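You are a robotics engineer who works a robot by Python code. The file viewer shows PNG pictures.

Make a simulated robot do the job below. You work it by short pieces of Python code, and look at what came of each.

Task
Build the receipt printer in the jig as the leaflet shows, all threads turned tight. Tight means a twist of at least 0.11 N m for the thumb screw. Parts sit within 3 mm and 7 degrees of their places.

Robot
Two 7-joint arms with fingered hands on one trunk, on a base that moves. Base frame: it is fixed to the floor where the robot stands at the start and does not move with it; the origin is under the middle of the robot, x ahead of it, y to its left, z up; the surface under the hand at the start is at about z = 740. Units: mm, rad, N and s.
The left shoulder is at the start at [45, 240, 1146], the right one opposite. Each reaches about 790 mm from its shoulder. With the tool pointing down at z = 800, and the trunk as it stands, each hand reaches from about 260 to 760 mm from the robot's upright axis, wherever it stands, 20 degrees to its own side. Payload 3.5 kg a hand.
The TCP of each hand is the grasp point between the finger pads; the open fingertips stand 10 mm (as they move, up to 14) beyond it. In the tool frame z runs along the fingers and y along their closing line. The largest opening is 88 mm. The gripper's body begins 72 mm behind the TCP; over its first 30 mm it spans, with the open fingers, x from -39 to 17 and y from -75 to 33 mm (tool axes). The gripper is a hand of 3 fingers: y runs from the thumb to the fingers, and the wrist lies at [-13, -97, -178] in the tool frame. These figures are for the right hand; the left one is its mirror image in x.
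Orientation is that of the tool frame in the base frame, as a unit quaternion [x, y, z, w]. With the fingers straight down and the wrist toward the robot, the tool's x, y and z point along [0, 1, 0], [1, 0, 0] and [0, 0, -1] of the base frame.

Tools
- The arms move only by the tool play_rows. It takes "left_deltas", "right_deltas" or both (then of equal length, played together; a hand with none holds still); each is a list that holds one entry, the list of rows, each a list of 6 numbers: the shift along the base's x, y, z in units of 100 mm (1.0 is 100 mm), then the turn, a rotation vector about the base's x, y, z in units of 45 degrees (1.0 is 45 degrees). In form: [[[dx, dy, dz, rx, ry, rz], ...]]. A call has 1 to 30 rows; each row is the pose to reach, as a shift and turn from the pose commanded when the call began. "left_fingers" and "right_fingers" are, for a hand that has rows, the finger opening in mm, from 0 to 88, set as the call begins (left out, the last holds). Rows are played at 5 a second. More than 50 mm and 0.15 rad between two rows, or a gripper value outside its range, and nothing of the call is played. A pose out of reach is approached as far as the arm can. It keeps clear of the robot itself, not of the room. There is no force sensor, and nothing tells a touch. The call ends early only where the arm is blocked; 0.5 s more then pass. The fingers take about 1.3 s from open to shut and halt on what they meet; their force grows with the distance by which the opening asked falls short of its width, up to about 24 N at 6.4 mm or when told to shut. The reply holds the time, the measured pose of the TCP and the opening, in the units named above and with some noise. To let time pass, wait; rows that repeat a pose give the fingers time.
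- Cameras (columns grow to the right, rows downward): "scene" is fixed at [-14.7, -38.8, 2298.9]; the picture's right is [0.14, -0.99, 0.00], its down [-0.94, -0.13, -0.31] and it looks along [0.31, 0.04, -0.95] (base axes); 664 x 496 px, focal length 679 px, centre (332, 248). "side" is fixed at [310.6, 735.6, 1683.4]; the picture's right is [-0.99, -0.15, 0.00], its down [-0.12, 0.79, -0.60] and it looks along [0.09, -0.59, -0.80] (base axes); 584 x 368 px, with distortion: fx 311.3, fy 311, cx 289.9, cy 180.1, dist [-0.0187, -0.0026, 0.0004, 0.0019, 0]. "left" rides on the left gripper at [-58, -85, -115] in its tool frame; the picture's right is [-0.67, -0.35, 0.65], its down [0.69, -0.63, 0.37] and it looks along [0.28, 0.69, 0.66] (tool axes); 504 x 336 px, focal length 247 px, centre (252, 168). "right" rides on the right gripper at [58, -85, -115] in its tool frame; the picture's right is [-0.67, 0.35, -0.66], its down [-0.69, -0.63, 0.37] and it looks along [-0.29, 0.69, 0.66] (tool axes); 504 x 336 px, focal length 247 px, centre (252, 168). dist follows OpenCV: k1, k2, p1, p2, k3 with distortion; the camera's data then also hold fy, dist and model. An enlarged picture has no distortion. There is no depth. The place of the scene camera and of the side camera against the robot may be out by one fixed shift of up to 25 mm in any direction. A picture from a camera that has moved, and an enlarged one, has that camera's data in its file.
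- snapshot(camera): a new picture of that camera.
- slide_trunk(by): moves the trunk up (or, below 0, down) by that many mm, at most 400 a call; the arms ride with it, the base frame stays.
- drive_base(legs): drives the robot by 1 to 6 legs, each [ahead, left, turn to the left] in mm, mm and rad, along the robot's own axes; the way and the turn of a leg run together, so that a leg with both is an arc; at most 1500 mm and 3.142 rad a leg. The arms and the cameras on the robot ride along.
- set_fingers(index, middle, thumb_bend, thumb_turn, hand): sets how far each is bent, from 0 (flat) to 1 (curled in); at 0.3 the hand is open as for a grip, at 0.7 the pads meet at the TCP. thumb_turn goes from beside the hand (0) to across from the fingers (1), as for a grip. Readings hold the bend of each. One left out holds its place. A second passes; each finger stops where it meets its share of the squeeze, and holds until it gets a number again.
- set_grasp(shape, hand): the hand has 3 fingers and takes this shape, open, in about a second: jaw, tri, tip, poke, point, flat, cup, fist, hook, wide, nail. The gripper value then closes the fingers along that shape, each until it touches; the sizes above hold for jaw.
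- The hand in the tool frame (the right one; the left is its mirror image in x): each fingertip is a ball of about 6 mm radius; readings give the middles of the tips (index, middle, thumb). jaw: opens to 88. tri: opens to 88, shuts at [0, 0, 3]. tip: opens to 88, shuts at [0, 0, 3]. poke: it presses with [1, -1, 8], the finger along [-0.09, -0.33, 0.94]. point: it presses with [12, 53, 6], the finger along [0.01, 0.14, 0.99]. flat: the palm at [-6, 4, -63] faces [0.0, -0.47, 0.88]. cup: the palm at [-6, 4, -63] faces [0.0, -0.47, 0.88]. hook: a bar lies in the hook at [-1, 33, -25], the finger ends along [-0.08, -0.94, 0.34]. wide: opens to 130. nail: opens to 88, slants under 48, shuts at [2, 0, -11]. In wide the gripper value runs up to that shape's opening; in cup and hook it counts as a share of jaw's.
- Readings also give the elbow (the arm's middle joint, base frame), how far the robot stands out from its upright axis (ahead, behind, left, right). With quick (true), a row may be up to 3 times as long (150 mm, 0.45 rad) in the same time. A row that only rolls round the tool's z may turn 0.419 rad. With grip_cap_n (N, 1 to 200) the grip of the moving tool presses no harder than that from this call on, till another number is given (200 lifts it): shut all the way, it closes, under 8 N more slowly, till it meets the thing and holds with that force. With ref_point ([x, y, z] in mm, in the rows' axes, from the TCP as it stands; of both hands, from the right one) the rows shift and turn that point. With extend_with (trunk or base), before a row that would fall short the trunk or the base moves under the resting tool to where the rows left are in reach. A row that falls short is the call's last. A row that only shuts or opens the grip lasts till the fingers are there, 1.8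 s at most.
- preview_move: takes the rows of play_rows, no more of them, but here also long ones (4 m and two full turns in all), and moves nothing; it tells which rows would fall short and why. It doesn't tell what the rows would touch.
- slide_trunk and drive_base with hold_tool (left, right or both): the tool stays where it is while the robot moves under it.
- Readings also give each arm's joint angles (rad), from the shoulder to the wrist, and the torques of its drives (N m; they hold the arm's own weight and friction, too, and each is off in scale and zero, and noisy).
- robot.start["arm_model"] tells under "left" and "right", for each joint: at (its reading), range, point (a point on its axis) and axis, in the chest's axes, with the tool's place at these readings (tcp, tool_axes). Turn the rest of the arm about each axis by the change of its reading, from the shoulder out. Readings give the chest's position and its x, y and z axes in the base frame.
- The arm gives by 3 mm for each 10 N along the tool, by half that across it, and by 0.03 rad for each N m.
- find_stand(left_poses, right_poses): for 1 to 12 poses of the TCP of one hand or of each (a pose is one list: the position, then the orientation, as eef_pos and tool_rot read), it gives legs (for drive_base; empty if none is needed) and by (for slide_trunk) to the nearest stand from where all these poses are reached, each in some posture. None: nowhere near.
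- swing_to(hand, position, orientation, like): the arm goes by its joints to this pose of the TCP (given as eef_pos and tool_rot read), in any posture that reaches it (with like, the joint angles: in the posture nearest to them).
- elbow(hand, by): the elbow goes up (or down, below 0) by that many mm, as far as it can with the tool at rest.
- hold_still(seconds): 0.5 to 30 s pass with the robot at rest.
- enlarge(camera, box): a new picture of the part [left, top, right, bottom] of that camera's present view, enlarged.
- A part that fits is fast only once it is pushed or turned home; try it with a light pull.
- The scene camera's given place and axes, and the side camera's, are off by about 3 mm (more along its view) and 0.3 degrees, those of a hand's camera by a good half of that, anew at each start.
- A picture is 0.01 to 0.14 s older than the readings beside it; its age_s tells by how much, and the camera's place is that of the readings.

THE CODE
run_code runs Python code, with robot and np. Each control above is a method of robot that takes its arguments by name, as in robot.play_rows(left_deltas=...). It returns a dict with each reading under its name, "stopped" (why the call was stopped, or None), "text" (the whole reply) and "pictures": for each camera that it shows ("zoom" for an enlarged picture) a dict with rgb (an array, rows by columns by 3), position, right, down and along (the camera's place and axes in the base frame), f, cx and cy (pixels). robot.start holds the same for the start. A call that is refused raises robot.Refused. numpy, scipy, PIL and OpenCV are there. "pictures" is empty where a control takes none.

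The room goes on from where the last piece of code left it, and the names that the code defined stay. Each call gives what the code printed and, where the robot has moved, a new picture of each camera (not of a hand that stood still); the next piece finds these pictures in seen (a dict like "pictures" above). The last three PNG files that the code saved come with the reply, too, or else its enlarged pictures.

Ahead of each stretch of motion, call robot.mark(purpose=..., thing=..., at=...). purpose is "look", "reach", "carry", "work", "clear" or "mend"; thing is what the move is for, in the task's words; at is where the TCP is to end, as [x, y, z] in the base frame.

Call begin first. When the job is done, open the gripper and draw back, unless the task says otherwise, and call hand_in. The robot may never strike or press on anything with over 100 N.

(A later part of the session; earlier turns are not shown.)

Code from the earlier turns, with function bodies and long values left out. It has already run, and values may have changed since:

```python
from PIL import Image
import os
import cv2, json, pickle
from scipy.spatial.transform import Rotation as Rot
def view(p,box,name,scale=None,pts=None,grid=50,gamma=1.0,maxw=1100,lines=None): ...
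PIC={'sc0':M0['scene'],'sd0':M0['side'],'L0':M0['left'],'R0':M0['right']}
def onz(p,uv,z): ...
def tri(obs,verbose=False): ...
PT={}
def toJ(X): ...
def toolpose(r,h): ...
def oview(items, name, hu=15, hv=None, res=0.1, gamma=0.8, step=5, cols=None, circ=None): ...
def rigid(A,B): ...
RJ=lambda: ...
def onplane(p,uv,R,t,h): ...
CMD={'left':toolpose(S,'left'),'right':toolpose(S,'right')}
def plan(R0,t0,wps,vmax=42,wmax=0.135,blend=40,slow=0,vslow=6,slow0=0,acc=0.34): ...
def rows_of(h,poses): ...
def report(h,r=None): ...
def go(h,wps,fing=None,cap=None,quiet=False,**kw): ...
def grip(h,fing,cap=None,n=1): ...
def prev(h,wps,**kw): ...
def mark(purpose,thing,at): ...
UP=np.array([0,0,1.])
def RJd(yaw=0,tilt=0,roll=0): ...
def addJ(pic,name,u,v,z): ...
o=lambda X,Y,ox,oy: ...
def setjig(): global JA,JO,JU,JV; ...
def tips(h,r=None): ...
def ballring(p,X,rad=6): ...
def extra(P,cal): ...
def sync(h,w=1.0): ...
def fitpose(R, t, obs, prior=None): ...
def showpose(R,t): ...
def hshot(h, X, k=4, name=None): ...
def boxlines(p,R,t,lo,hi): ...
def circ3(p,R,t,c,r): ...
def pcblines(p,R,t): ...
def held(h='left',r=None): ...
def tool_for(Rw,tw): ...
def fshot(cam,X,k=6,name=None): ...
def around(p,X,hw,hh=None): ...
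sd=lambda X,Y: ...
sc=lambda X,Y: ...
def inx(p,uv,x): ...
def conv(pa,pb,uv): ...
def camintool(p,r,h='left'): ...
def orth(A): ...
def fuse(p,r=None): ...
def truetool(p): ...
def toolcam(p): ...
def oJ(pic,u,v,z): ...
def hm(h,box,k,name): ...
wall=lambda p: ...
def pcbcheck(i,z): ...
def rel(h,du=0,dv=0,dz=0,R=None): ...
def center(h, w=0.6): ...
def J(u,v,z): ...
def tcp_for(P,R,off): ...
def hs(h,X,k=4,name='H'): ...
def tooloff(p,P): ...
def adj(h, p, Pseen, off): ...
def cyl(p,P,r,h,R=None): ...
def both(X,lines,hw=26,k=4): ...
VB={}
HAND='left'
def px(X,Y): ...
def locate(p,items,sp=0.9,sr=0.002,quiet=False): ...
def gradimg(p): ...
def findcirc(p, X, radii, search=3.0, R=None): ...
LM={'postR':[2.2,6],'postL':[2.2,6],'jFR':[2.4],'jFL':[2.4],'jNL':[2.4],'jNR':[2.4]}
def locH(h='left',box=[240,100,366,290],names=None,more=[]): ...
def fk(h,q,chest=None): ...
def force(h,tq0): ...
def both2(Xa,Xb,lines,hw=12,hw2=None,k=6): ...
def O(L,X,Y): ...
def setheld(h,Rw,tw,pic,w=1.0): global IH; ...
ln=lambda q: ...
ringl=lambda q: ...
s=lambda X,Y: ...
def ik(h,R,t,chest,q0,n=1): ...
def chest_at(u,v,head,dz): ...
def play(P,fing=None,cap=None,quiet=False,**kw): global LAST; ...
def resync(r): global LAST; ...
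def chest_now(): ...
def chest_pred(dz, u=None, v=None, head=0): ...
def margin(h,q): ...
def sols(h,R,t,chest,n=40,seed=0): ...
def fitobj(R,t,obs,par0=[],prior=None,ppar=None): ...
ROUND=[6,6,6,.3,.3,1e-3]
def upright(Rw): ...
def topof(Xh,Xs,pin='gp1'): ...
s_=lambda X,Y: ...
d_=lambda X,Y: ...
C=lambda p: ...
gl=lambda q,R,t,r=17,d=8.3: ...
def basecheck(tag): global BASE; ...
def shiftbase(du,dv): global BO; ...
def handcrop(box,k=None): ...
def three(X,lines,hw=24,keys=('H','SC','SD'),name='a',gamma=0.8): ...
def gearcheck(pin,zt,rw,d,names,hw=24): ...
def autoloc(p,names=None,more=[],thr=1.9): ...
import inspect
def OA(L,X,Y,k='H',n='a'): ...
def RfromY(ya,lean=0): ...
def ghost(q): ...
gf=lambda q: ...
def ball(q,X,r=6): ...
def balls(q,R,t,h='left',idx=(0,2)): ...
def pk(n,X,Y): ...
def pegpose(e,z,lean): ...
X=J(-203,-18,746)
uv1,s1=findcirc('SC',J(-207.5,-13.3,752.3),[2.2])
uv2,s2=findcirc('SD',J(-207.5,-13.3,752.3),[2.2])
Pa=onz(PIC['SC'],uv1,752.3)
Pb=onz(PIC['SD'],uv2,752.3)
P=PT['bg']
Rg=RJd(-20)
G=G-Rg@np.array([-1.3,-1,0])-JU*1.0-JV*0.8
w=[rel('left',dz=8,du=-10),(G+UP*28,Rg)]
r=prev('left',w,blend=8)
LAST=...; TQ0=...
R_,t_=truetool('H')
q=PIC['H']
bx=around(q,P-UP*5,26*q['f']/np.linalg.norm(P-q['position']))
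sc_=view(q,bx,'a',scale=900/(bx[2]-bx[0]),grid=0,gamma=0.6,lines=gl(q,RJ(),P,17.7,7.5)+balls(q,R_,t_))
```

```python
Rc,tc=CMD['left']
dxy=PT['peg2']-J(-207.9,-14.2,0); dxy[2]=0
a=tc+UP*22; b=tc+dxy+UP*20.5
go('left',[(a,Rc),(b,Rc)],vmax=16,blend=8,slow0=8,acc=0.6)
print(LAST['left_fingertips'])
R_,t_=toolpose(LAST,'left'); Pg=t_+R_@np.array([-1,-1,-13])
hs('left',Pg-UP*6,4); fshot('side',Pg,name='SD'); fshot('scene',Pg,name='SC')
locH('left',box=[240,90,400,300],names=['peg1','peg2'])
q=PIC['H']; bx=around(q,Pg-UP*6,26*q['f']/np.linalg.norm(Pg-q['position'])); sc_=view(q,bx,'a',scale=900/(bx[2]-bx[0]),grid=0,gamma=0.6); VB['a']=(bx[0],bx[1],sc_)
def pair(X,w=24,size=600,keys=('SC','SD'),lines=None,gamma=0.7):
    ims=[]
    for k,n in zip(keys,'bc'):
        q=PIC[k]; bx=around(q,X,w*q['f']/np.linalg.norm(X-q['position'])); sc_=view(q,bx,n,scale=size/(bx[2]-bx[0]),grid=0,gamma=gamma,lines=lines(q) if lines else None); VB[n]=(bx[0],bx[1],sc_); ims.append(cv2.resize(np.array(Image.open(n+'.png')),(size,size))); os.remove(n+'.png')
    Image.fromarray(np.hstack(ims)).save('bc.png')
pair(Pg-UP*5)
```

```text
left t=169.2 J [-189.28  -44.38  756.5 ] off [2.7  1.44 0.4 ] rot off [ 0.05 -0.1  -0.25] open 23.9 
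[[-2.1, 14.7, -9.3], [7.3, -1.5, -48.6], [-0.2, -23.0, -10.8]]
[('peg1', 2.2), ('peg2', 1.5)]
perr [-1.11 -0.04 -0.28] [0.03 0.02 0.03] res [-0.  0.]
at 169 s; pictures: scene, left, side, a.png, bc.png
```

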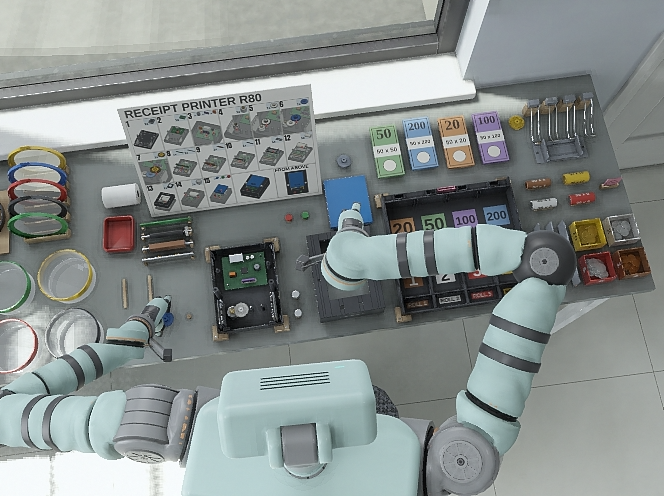

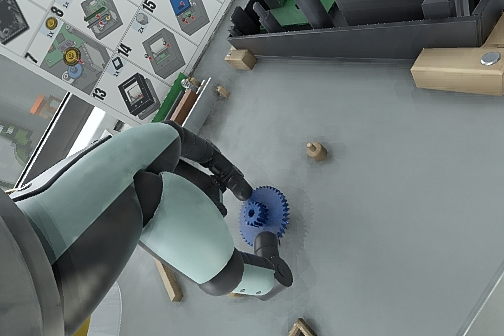

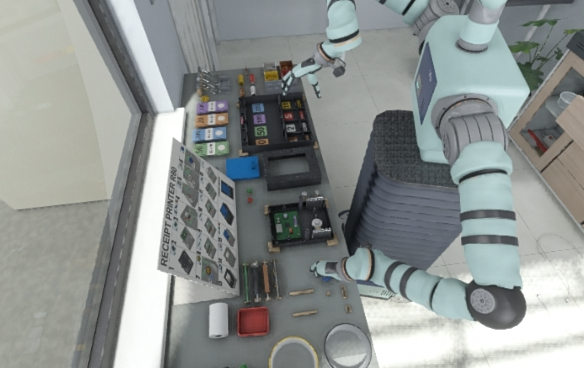

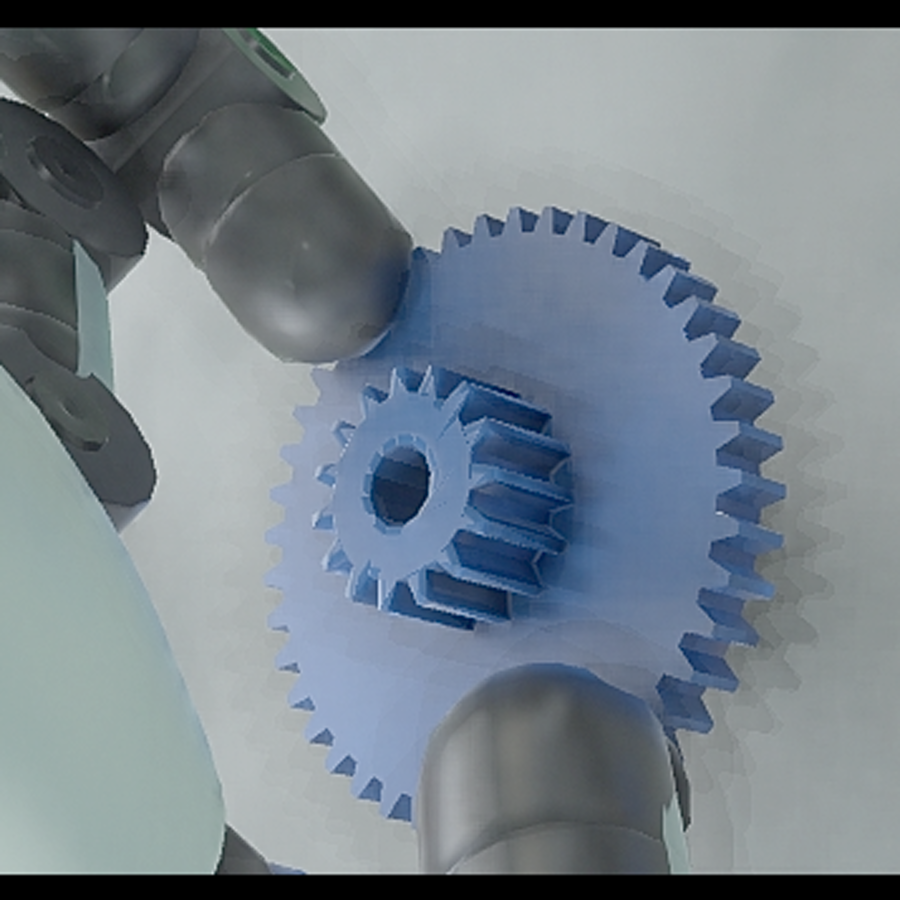

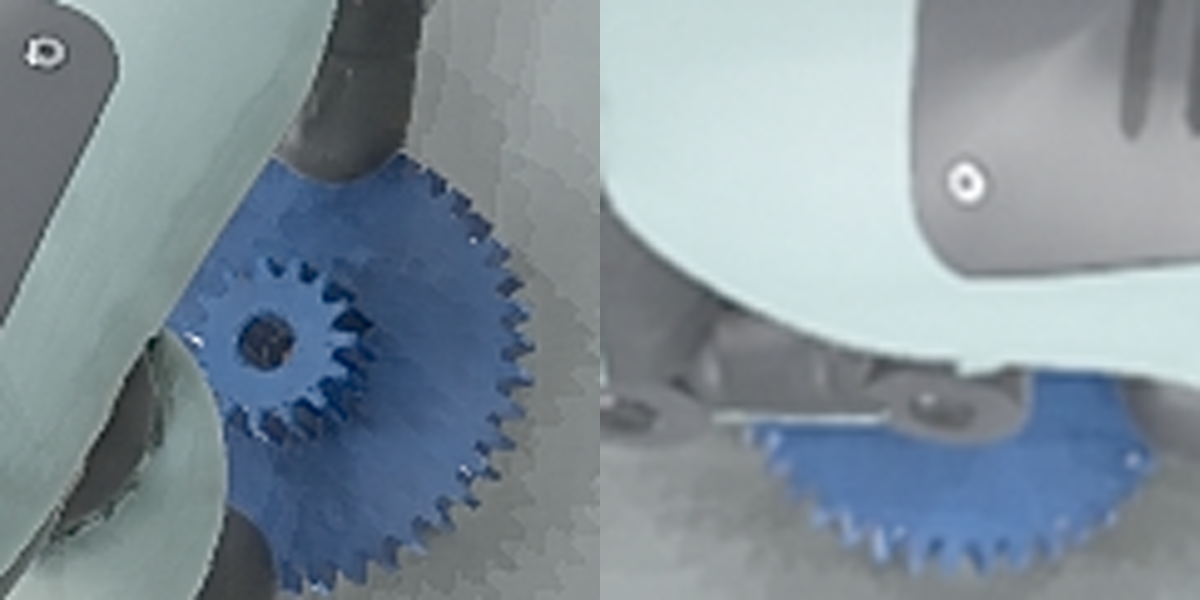

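```python
locH('left',box=[225,35,504,175],names=['peg1','jNL','jFL'])
wt=[(448,228),(480,215),(514,208),(548,207),(582,213),(612,225),(643,241),(669,265),(696,296),(716,335),(732,378),(740,424),(743,472),(316,368),(297,407),(282,448),(272,489),(266,534),(265,578),(268,622),(276,664),(290,700),(307,737),(329,768),(354,792),(383,812)]
pt_=[(396,369),(431,368),(465,382),(486,419),(366,392),(336,426),(320,470),(315,523),(325,567),(347,595),(380,608),(420,603)]
obs=[OA(lambda p:('c',17.7,-p[0]),*x) for x in wt]+[OA(lambda p:('c',p[1],0),*x) for x in pt_]+[OA((0,0,0),397,484)]+[OA((0,0,0),266,341,'SC','b')]*2
Rw,tw=fitobj(RJ(),Pg,obs,[7.2,6.6],ROUND,[0.3,0.3])
R_,t_=truetool('H'); print(tooloff('H',tw),'axis in tool',R_.T@Rw[:,2], 'true tcp',toJ(t_), 'cmd',toJ(CMD['left'][1]))
print('bottom of hole',toJ(tw-Rw[:,2]*11.5),'pin',toJ(PT['peg2']))
three(tw-UP*4,lambda q:gl(q,Rw,tw,17.7,7.2),hw=24)
```

```text
[('peg1', 2.5), ('jNL', 2.1), ('jFL', 1.9)]
perr [-0.93 -0.19 -0.67] [ 0.12 -0.02  0.08] res [-0.  -0.3  0.1  0.1 -0.1  0.1]
res/sigma [ 0.9  0.9  0.6  0.4  0.  -0.5  0.5  0.1  1.   0.4  0.8  0.1 -0.1 -0.7 -0.4 -0.1 -0.  -0.  -0.1  0.3  0.6 -0.2  0.5  0.5  0.1 -0.1  0.2 -0.8  0.8 -0.2 -1.7 -0.5 -0.9
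 -0.2  0.8  0.8  0.1  0.9  2.1  0.5 -0.   1.4 -0.   1.4] par [7.12 6.67]
J [-190.58  -49.96  769.78] rot [ 1.25 -2.85  0.  ]
[ -2.52  -4.29 -14.12] axis in tool [ 0.04 -0.04 -1.  ] true tcp [-191.46  -45.03  755.68] cmd [-191.98  -45.83  756.1 ]
bottom of hole [-190.    -49.71  758.3 ] pin [-190.22  -47.4   754.32]
at 169 s; pictures: a.png
```

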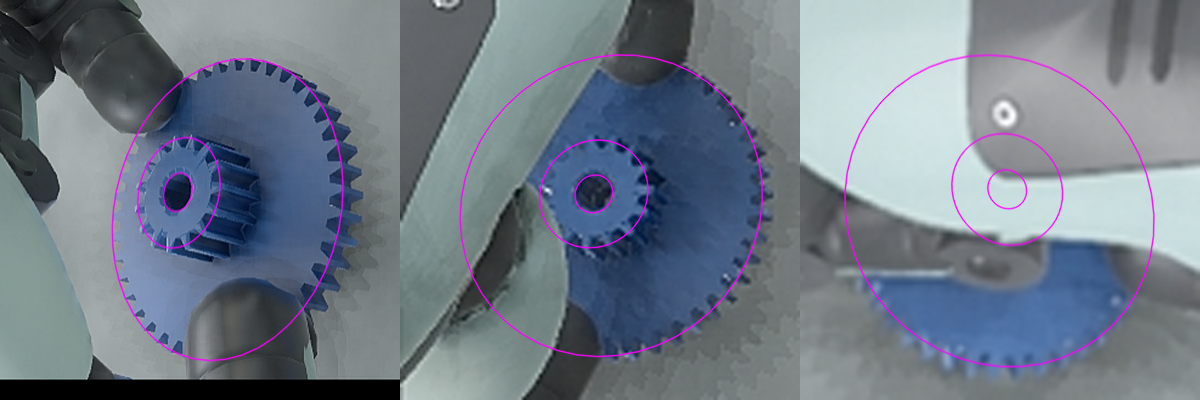

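```python
obs2=obs+[OA(('c',17.7,-11.5),*x,'SD','c') for x in [(380,575),(342,573),(285,559),(248,543),(215,517),(418,570),(485,545),(515,522)]]
Rw,tw=fitobj(RJ(),Pg,obs2,[7.2,6.6],ROUND,[0.3,0.3])
print(tooloff('H',tw))
print('bottom of hole',toJ(tw-Rw[:,2]*11.5),'pin',toJ(PT['peg2']))
three(tw-UP*4,lambda q:gl(q,Rw,tw,17.7,7.2)+[circ3(q,Rw,tw,(0,0,-11.5),17.7)],hw=24)
```

```text
res/sigma [ 0.9  0.9  0.6  0.4  0.1 -0.5  0.5  0.1  1.   0.4  0.7  0.1 -0.1 -0.7 -0.4 -0.1  0.  -0.  -0.1  0.3  0.6 -0.2  0.4  0.4  0.  -0.2  0.3 -0.7  0.9 -0.2 -1.7 -0.4 -0.8
 -0.2  0.8  0.7  0.   0.8  2.1  0.5 -0.   1.5 -0.   1.5  0.2 -0.1 -0.1  0.3 -0.5  0.2  0.8  0.7] par [7.11 6.67]
J [-190.57  -49.99  769.81] rot [ 1.22 -2.85  0.  ]
[ -2.54  -4.31 -14.15]
bottom of hole [-190.    -49.74  758.33] pin [-190.22  -47.4   754.32]
at 169 s; pictures: a.png
```

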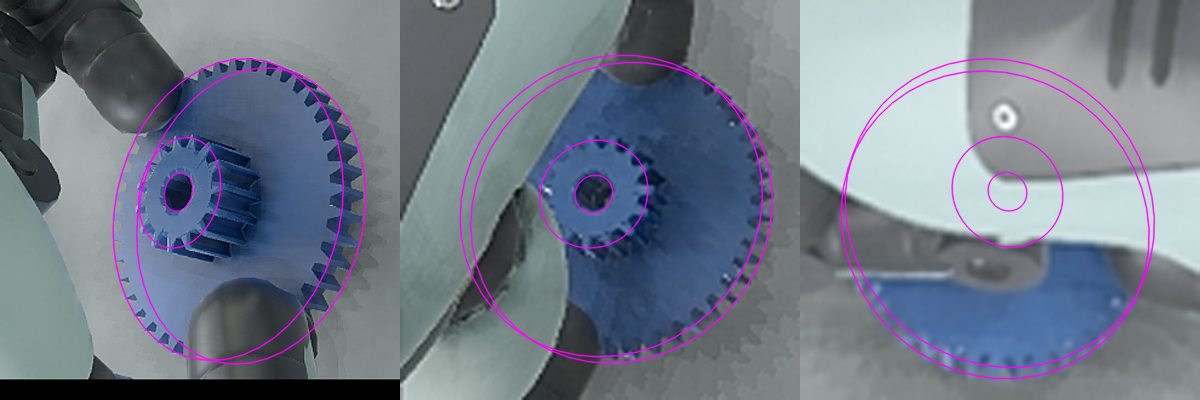

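```python
R_,t_=truetool('H'); IH=(R_.T@Rw,R_.T@(tw-t_))
go('left',[rel('left',du=-0.2,dv=2.0,dz=-2.5)])
def gearlook(box,names,pin,h=11.2,rw=17.7,d=7.1):
    R0,t0=held(HAND)
    hs(HAND,t0-UP*5,4); fshot('side',t0,name='SD'); fshot('scene',t0,name='SC')
    locH(HAND,box=box,names=names)
    R_,t_=truetool('H'); Rw,tw=R_@IH[0],R_@IH[1]+t_
    uv,s=findcirc('SC',tw,[2.2],search=2.5); Ps=onz(PIC['SC'],uv,tw[2]); uh,s2=findcirc('H',tw,[2.2],search=2.5,R=Rw); Ph=onz(PIC['H'],uh,tw[2])
    print('top by hand pose',toJ(tw),'scene',toJ(Ps),round(s,1),'hand pic',toJ(Ph),round(s2,1)); print('bore bottom',toJ(tw-Rw[:,2]*h),'pin',toJ(PT[pin]))
    three(tw-UP*4,lambda q:gl(q,Rw,tw,rw,d),hw=24); return Rw,tw
Rw,tw=gearlook([225,35,504,175],['peg1','jNL','jFL'],'peg2')
```

```text
left t=169.6 J [-190.37  -43.85  752.4 ] off [ 1.81 -0.02 -1.2 ] rot off [-0.05 -0.15 -0.25] open 23.9 
[('peg1', 2.4), ('jNL', 2.6)]
perr [-0.75 -0.09  0.29] [ 0.21 -0.1  -0.31] res [-0.2 -0.4  0.1  0.3]
top by hand pose [-190.62  -47.99  767.43] scene [-190.92  -48.46  767.43] 2.6 hand pic [-190.68  -47.89  767.43] 3.6
bore bottom [-190.07  -47.75  756.25] pin [-190.22  -47.4   754.32]
at 170 s; pictures: scene, side, a.png
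```

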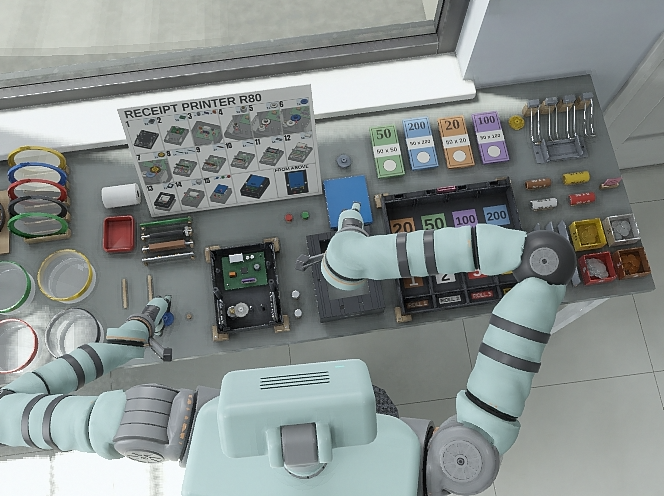

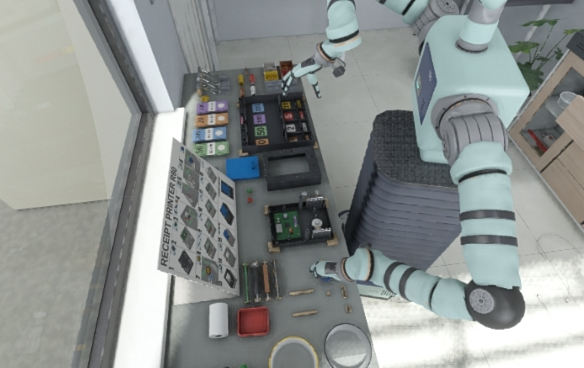

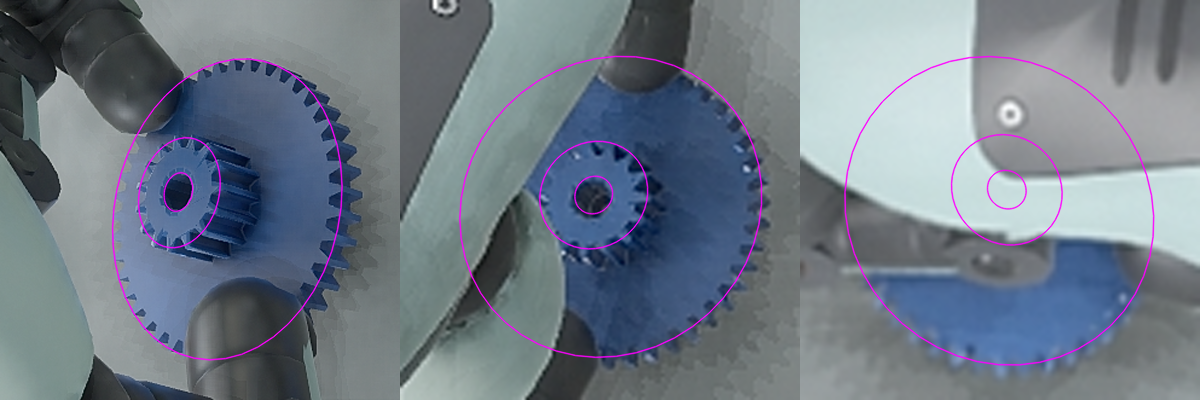

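```python
TQ0=np.array(LAST['left_joint torques'])
go('left',[rel('left',dv=0.5,dz=-1.5),rel('left',dv=0.5,dz=-7.3)],vmax=3,blend=0.5,acc=1)
print(force('left',TQ0))
Rw,tw=gearlook([225,35,504,175],['peg1','jNL','jFL'],'peg2')
```

```text
left t=170.8 J [-191.35  -40.84  744.6 ] off [ 0.82  2.48 -1.7 ] rot off [-0.05 -0.15 -0.25] open 23.9 
[-0.19  0.31 -1.27]
[('peg1', 2.4)]
perr [0.81 1.99 1.77] [-0.   -0.09 -0.01] res [-0. -0.]
top by hand pose [-189.24  -44.31  761.16] scene [-187.02  -46.11  761.16] 1.5 hand pic [-189.35  -44.12  761.16] 3.5
bore bottom [-188.66  -44.08  749.98] pin [-190.22  -47.4   754.32]
at 171 s; pictures: scene, left, side, a.png
```

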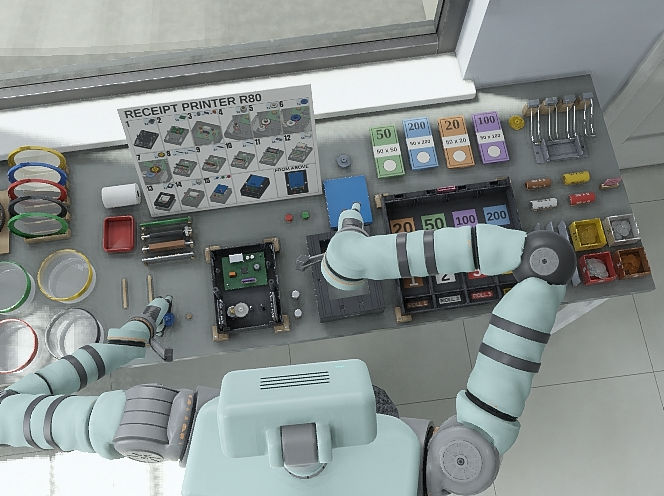

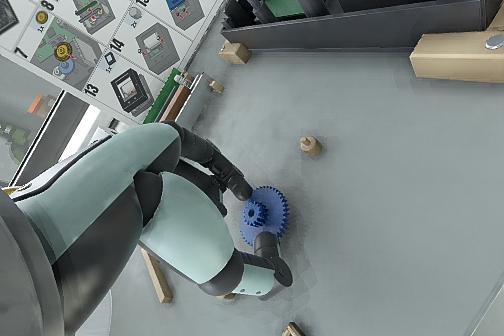

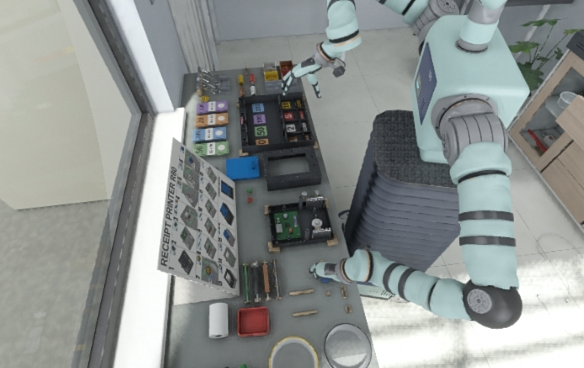

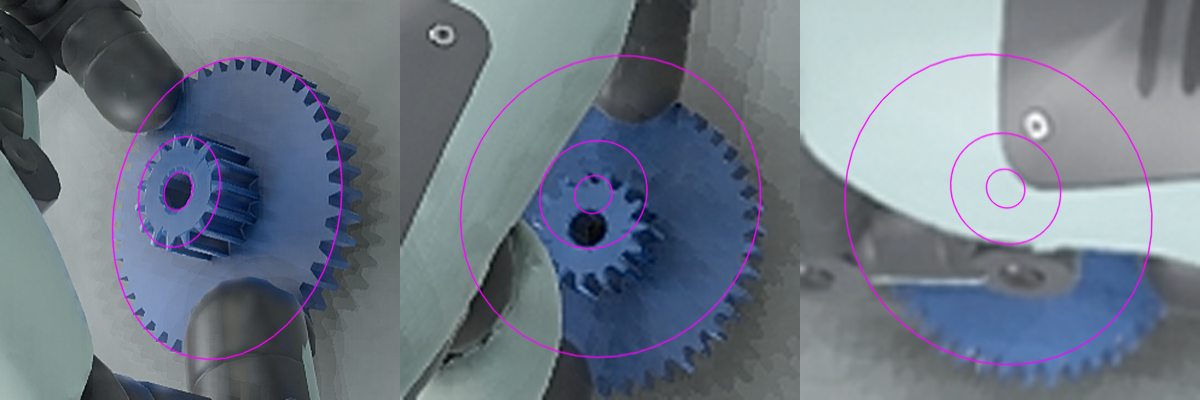

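```python
grip('left',44,5)
LAST=robot.set_grasp(shape='jaw',hand='left') if False else LAST
X=J(-190.2,-47.4,759.5)
fshot('scene',X,name='SC'); fshot('side',X,name='SD'); hs('left',X-UP*4,4)
uv,s=findcirc('SC',X,[2.2]); print(toJ(onz(PIC['SC'],uv,759.5)),s)
three(X-UP*4,lambda q:gl(q,RJ(),X,17.7,7.1),hw=28)
```

```text
left t=172.2 J [-191.2   -40.68  744.4 ] off [ 0.98  2.65 -1.9 ] rot off [-0.05 -0.15 -0.25] open 44.1 
[-189.85  -47.16  759.5 ] 2.7687407378276534
at 172 s; pictures: scene, left, side, a.png
```

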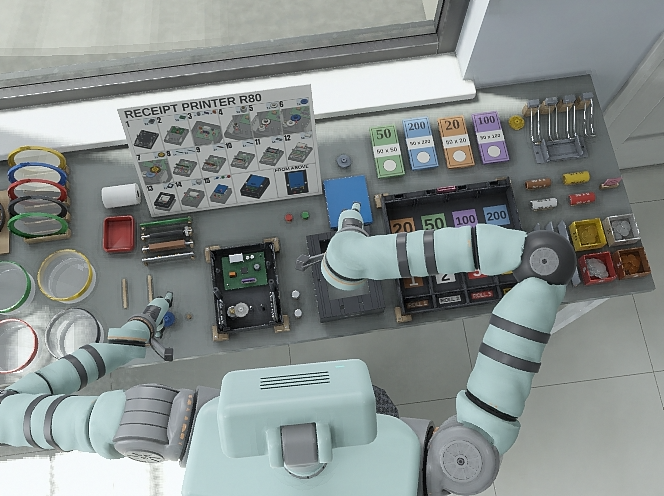

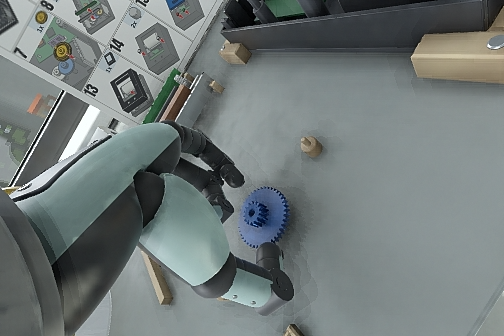

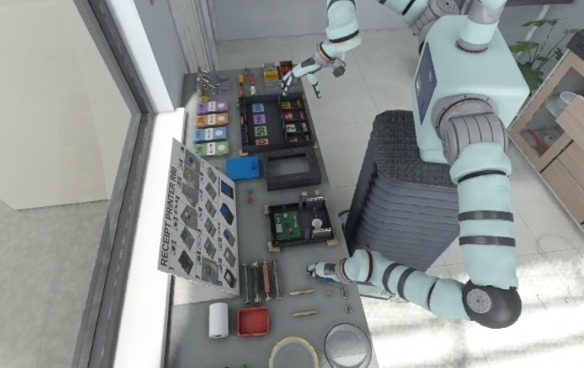

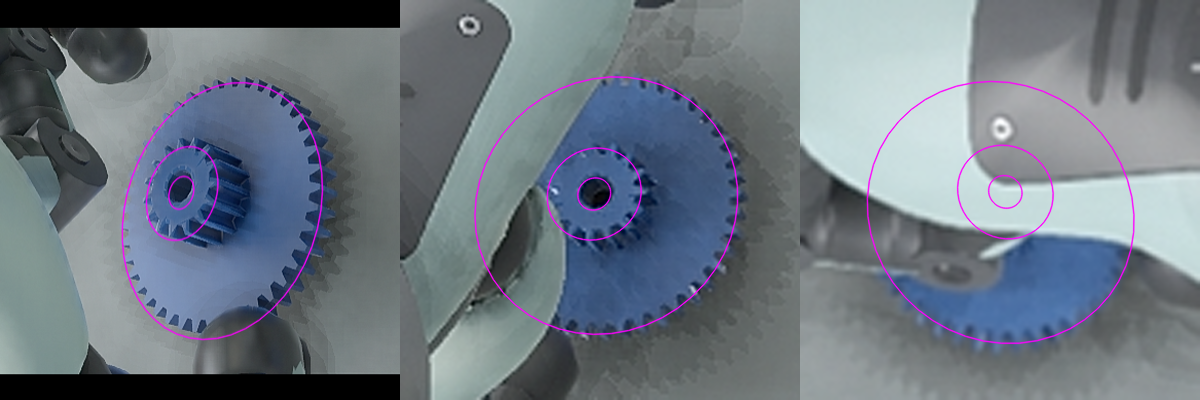

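```python
PT['bg']=J(-190.1,-47.3,759.5); P=PT['bg']
Rg=RJd(-20)
Gj=P.copy(); Gj[2]=752.8; Gj=Gj-Rg@np.array([1.5,0,0])
Gc=Gj-JU*0.6-JV*0.6
go('left',[(Gc+UP*15,Rg)])
LAST=robot.set_grasp(shape='jaw',hand='left')
grip('left',45,20)
go('left',[(Gc,Rg)],cap=6,vmax=10)
print(LAST['left_fingertips'])
hs('left',P-UP*6,3.5); locH('left',box=[230,120,356,290],names=['bg','peg1'])
R_,t_=truetool('H'); print('true tcp',toJ(t_),'cmd',toJ(CMD['left'][1]),'wheel mid in tool',tooloff('H',P-UP*9.15))
fshot('scene',P,name='SC'); fshot('side',P,name='SD')
three(P-UP*6,lambda q:gl(q,RJ(),P,17.7,7.1)+balls(q,R_,t_,idx=(0,1,2)),hw=38)
```

```text
left t=173.3 J [-187.52  -48.98  767.2 ] off [ 1.77 -0.57 -0.6 ] rot off [-0.05 -0.15 -0.25] open 44.1 
left t=175.7 J [-188.32  -46.76  767.8 ] off [0.97 1.65 0.  ] rot off [-0.05 -0.15 -0.25] open 44.2 
left t=176.8 J [-187.15  -46.69  753.4 ] off [2.14 1.72 0.6 ] rot off [-0.05 -0.15 -0.25] open 44.7 
[[-5.0, 28.1, 3.5], [8.5, 28.5, 3.1], [-0.1, -29.0, 2.7]]
[('bg', 3.4), ('peg1', 2.4)]
perr [-0.55  0.17  1.37] [-0.18 -0.12  0.35] res [ 0.9  1.2 -1.7 -1.2]
true tcp [-187.7   -46.54  754.59] cmd [-189.29  -48.41  752.8 ] wheel mid in tool [ 2.02 -1.54  4.23]
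at 177 s; pictures: scene, left, side, a.png
```

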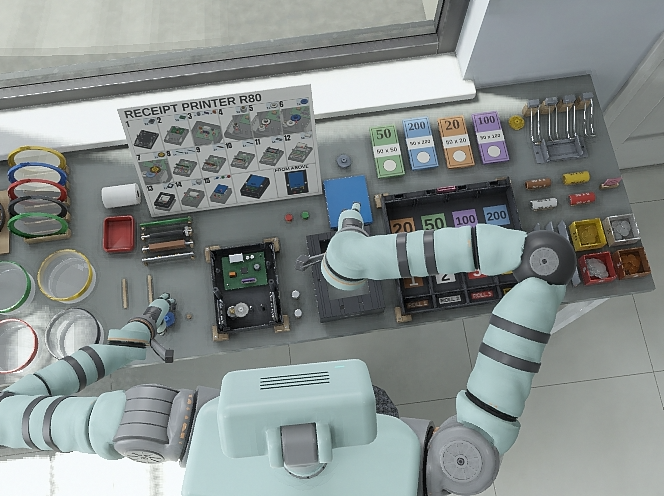

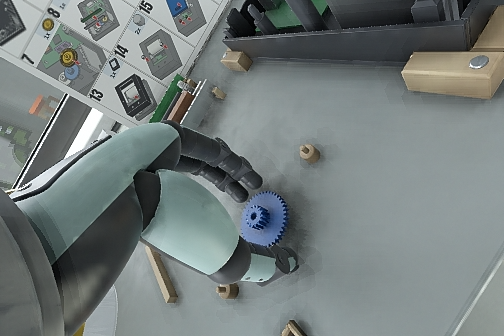

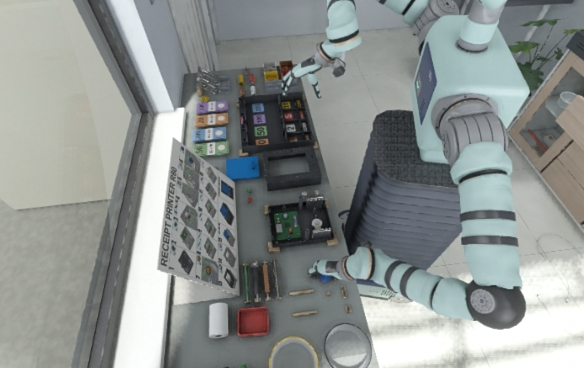

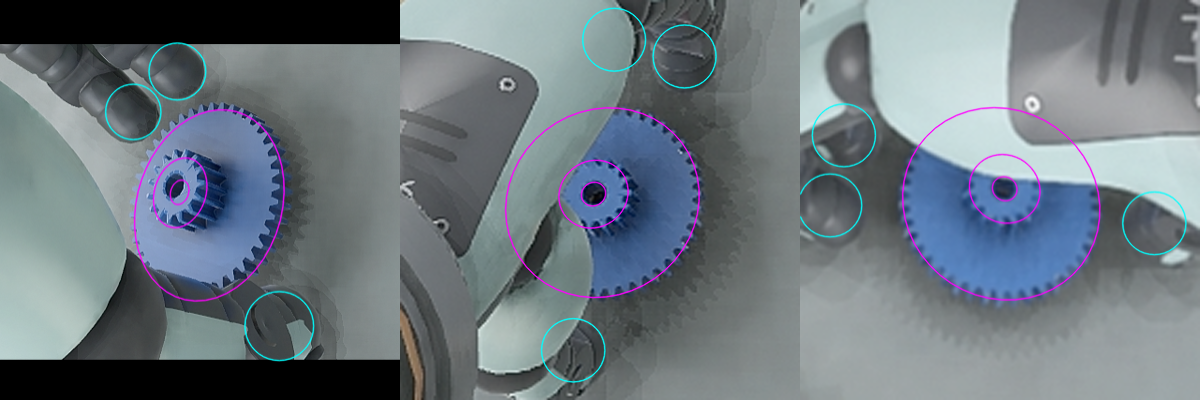

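```python
Rc,tc=CMD['left']
t2_=tc-UP*1.2+Rc@np.array([0.2,-0.8,0])
play({'left':[(t2_,Rc)]*2})
grip('left',0,6); print(LAST['left_fingertips'])
mark('carry','blue gear',PT['gp2']+UP*5)
go('left',[rel('left',dz=16)],vmax=6,acc=1); print(LAST['left_fingertips'])
R_,t_=toolpose(LAST,'left'); Pg=t_+R_@np.array([1.5,-0.5,-6.5])
hs('left',Pg-UP*6,4); fshot('side',Pg,name='SD'); fshot('scene',Pg,name='SC')
q=PIC['H']; bx=around(q,Pg-UP*6,26*q['f']/np.linalg.norm(Pg-q['position'])); sc_=view(q,bx,'a',scale=900/(bx[2]-bx[0]),grid=0,gamma=0.6); VB['a']=(bx[0],bx[1],sc_)
pair(Pg-UP*5,w=28)
```

```text
left t=177.2 J [-188.39  -47.36  750.9 ] off [ 1.36  1.73 -0.7 ] rot off [-0.05 -0.15 -0.25] open 44.7 
left t=178.5 J [-188.36  -47.27  750.9 ] off [ 1.39  1.83 -0.7 ] rot off [-0.05 -0.15 -0.25] open 24.8 
[[-4.4, 17.2, 4.5], [8.3, 18.0, 3.0], [-0.1, -18.4, 1.4]]
left t=180.1 J [-188.6   -47.72  767.4 ] off [ 1.15  1.38 -0.2 ] rot off [-0.05 -0.15 -0.25] open 0.1 
[[-5.2, 4.3, 3.9], [8.5, 0.7, 2.8], [0.3, -6.3, 2.8]]
at 181 s; pictures: scene, left, side, a.png, bc.png
```

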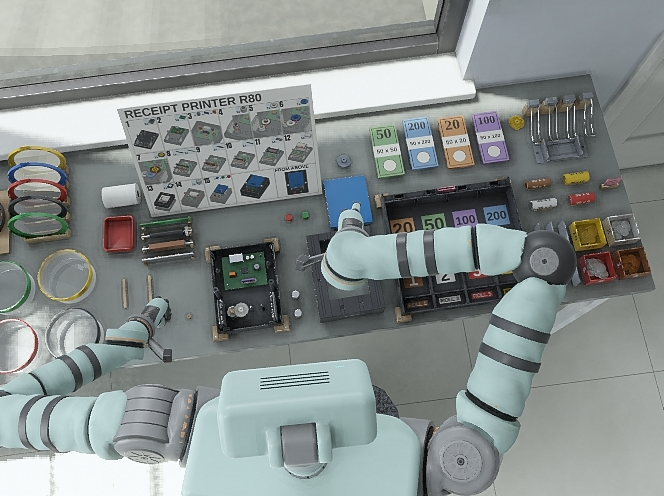

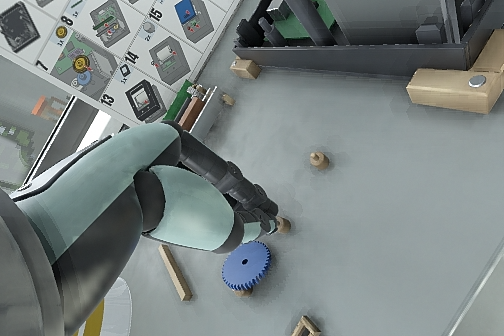

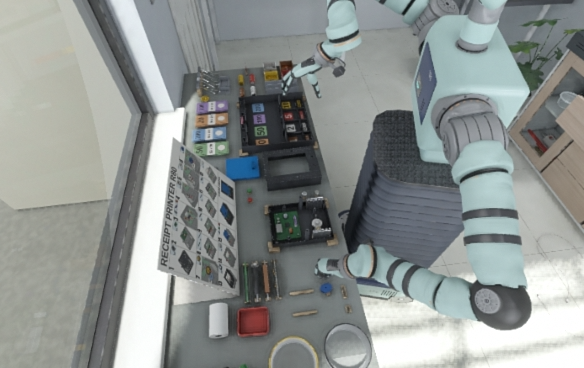

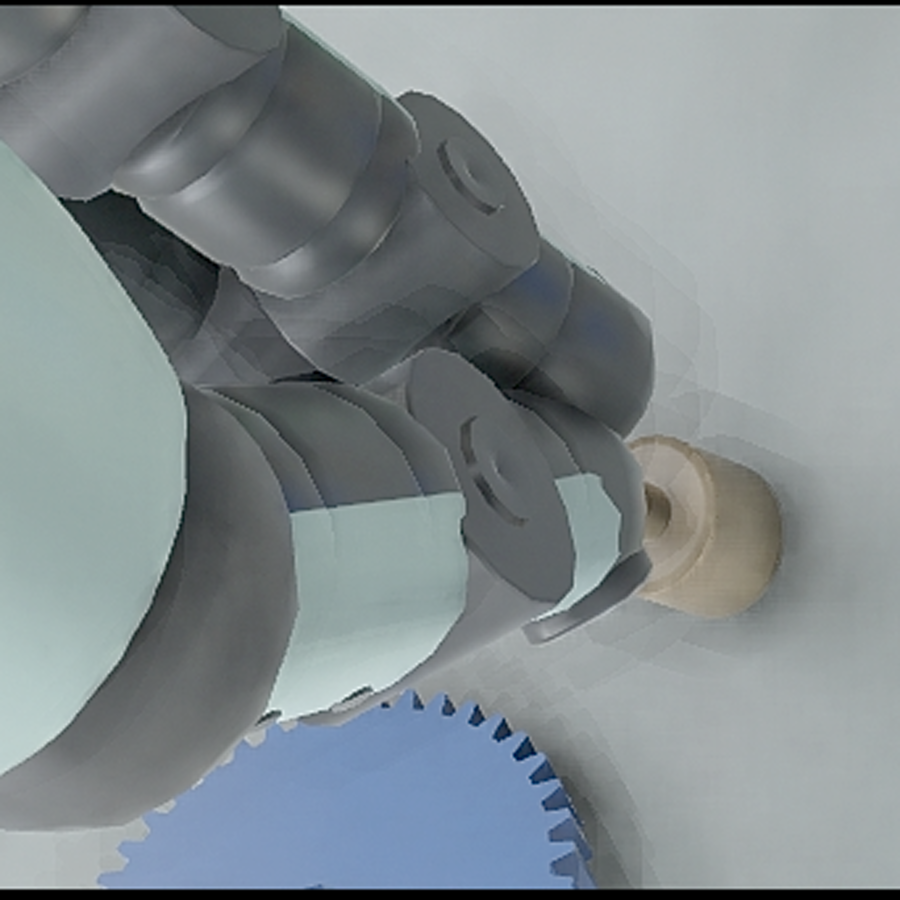

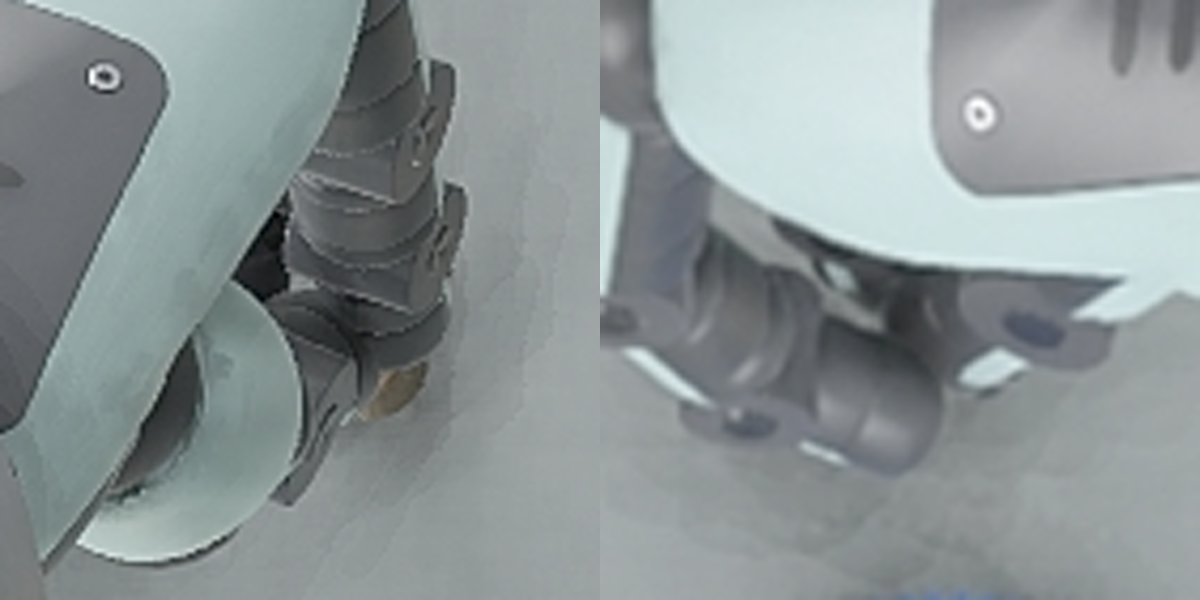

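```python
X=J(-222,-45,750)
fshot('scene',X,name='SC'); fshot('side',X,name='SD'); hs('left',X,4)
q=PIC['H']; view(q,[0,0,q['rgb'].shape[1],q['rgb'].shape[0]],'a',scale=900/q['rgb'].shape[1],grid=0,gamma=0.8); VB['a']=(0,0,900/q['rgb'].shape[1])
pair(X,w=36)
```

```text
at 181 s; pictures: a.png, bc.png
```

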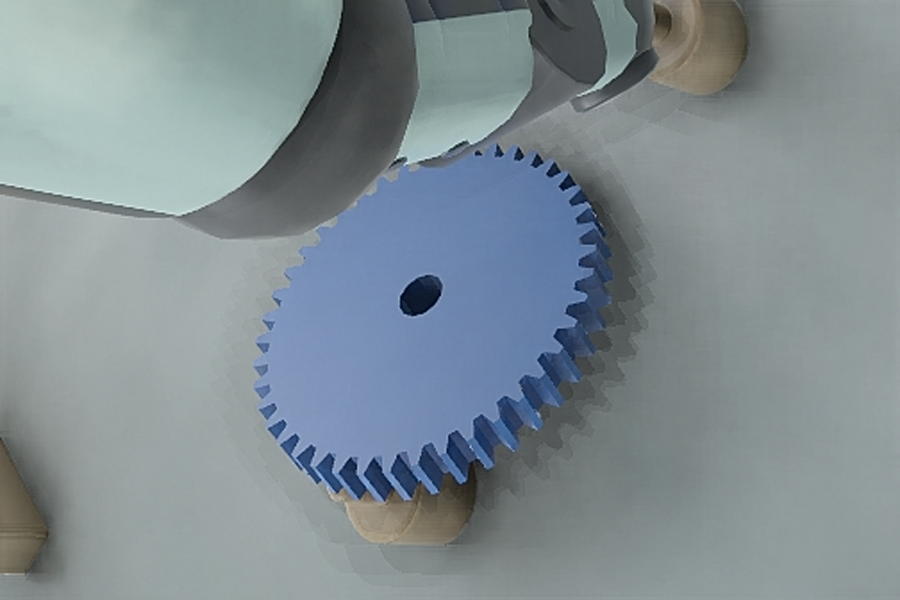

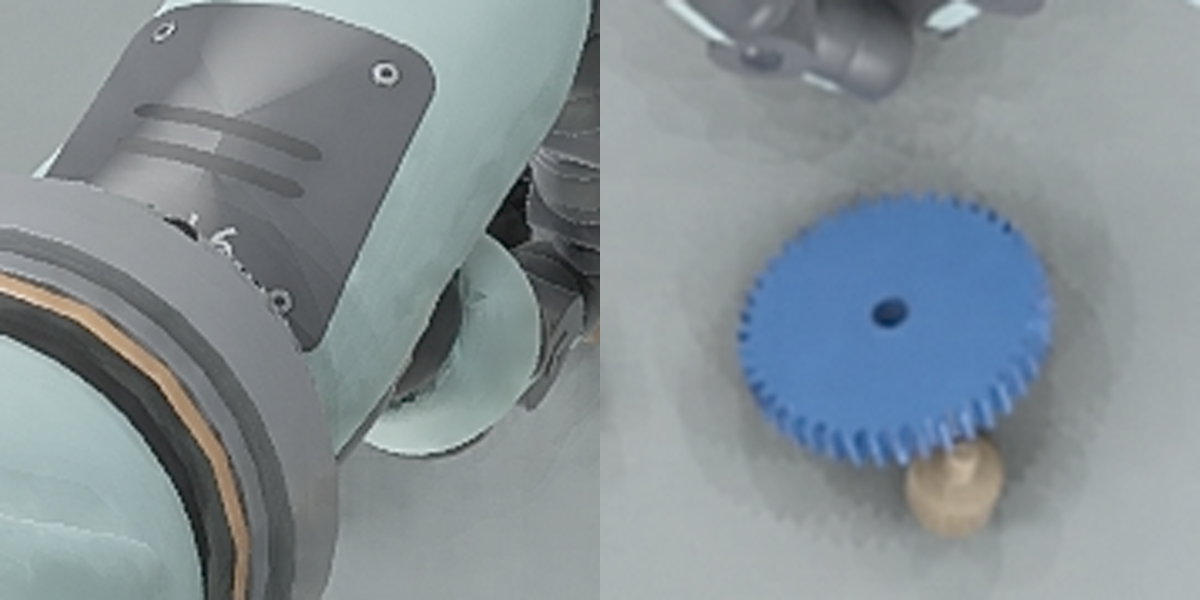

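```python
locH('left',box=[250,50,500,240],names=['peg1','jNL','jFL'])
wt=[(497,146),(516,147),(536,153),(553,161),(568,172),(580,187),(588,206),(594,226),(595,250),(592,277),(318,229),(301,248),(286,269),(273,292),(263,316),(256,341),(254,366),(255,388),(259,409),(268,428),(280,445)]
ws=[(150,290),(200,235),(300,196),(380,208),(440,260)]
obs=[OA(('c',17.7,0),*x) for x in wt]+[OA(('c',17.7,0),*x,'SD','c') for x in ws]+[OA((0,0,0),420,295)]*2+[OA((0,0,0),290,312,'SD','c')]*2
R0=Rot.from_rotvec(JV*0.3).as_matrix()@RJ()
Rf,tf=fitobj(R0,J(-222,-42,753),obs,[],[6,6,6,.5,.5,.001])
n=RJ().T@Rf[:,2]; print('normal',n,np.degrees(np.arccos(n[2])),'az',np.degrees(np.arctan2(n[1],n[0])))
A=np.linspace(0,2*np.pi,73)
for r_,z_ in((17.7,0),(17.7,-4.2),(16,-4.2),(6.6,-11.5),(5,-11.5)):
    c=np.array([toJ(tf+Rf@np.array([r_*np.cos(a),r_*np.sin(a),z_])) for a in A]); print(r_,z_,'low',c[c[:,2].argmin()],'high',c[c[:,2].argmax()])
three(tf,lambda q:[circ3(q,Rf,tf,(0,0,0),17.7),circ3(q,Rf,tf,(0,0,0),2.2),circ3(q,Rf,tf,(0,0,-4.2),17.7)],hw=26,keys=('H','SD'))
```

```text
[('peg1', 2.4), ('jNL', 2.4)]
perr [-0.63  0.06 -0.53] [ 0.17 -0.06 -0.25] res [-0.1 -0.3  0.1  0.2]
res/sigma [ 0.   1.1  0.9  1.2  1.6  1.2 -0.3  0.  -0.6 -0.5  0.1  0.5  0.5  0.4  0.1  0.1 -0.9 -0.9 -0.1 -0.1  1.  -3.2 -3.7 -1.9 -1.4  1.9  0.9  0.8  0.9  0.8 -1.6 -1.3 -1.6
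 -1.3] par []
J [-223.51  -42.54  752.22] rot [-13.04  29.26  -1.97]
normal [0.49 0.21 0.85] 32.032286841737694 az 23.005155148215373
17.7 0 low [-209.69  -36.68  742.84] high [-237.32  -48.4   761.61]
17.7 -4.2 low [-211.74  -37.56  739.28] high [-239.37  -49.27  758.05]
16 -4.2 low [-213.07  -38.12  740.18] high [-238.05  -48.71  757.15]
6.6 -11.5 low [-223.97  -42.74  738.97] high [-234.27  -47.11  745.98]
5 -11.5 low [-225.22  -43.27  739.82] high [-233.03  -46.58  745.13]
at 181 s; pictures: a.png
```

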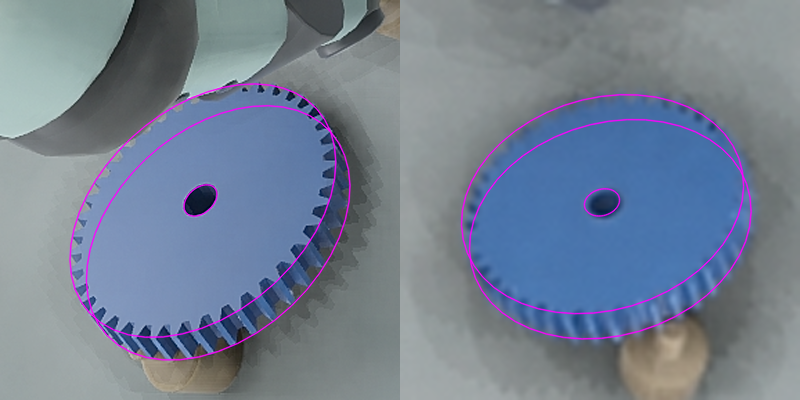

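```python
Cm=tf-Rf[:,2]*2.1+UP*0.2; print(toJ(Cm))
ya=np.cross(UP,Rf[:,2]); ya/=np.linalg.norm(ya); print(RJ().T@ya)
def Yaz(a): return JU*np.cos(np.radians(a))+JV*np.sin(np.radians(a))
ch=chest_now(); q0=np.array(LAST['left_joint angles'])
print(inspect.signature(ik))
for lean in(-30,-40,-50):
    Rp=RfromY(ya,lean); tp=Cm-Rp@np.array([-0.3,0,3.2])
    print('pick lean',lean); r=prev('left',[(tp-Rp[:,2]*45+UP*5,Rp),(tp,Rp)])
for az,lean in((67,45),(50,45),(67,55),(90,45)):
    Rq=RfromY(Yaz(az),lean); tq=J(-172,12,762)
    print('place',az,lean,'cam',toJ(tq+Rq@np.array([-58,-85,-115]))); r=prev('left',[(tq+UP*40,Rq),(tq,Rq)])
S0=robot.snapshot(camera='scene')['pictures']['scene']; S0['cam']='scene'
fshot('scene',J(-280,-50,760),k=3,name='SCw'); fshot('side',J(-280,-50,760),k=3,name='SDw'); oview([('SDw',-260,-30,748)],'o',hu=140,hv=120,res=0.35,step=20)
```

```text
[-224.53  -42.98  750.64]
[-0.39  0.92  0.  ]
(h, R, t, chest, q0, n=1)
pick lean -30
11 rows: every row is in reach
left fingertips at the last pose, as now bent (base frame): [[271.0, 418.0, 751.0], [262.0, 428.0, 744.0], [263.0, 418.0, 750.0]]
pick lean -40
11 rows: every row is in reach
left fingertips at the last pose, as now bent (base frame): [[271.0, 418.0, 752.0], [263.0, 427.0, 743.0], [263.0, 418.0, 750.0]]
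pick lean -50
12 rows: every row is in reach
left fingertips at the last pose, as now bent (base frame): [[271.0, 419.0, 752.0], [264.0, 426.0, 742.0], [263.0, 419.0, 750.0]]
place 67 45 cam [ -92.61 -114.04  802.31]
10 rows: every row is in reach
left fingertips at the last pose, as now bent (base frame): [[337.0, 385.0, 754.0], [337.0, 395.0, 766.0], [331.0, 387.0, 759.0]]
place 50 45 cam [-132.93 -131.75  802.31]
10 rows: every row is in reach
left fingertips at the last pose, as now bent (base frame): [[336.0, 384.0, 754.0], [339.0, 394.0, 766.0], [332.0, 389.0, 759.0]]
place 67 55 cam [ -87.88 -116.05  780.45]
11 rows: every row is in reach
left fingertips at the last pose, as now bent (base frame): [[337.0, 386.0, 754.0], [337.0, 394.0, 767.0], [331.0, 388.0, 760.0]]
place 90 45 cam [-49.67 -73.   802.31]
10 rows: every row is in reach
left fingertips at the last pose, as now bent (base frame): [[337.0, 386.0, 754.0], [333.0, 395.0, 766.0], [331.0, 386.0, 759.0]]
at 181 s; pictures: scene, side, o.png
```

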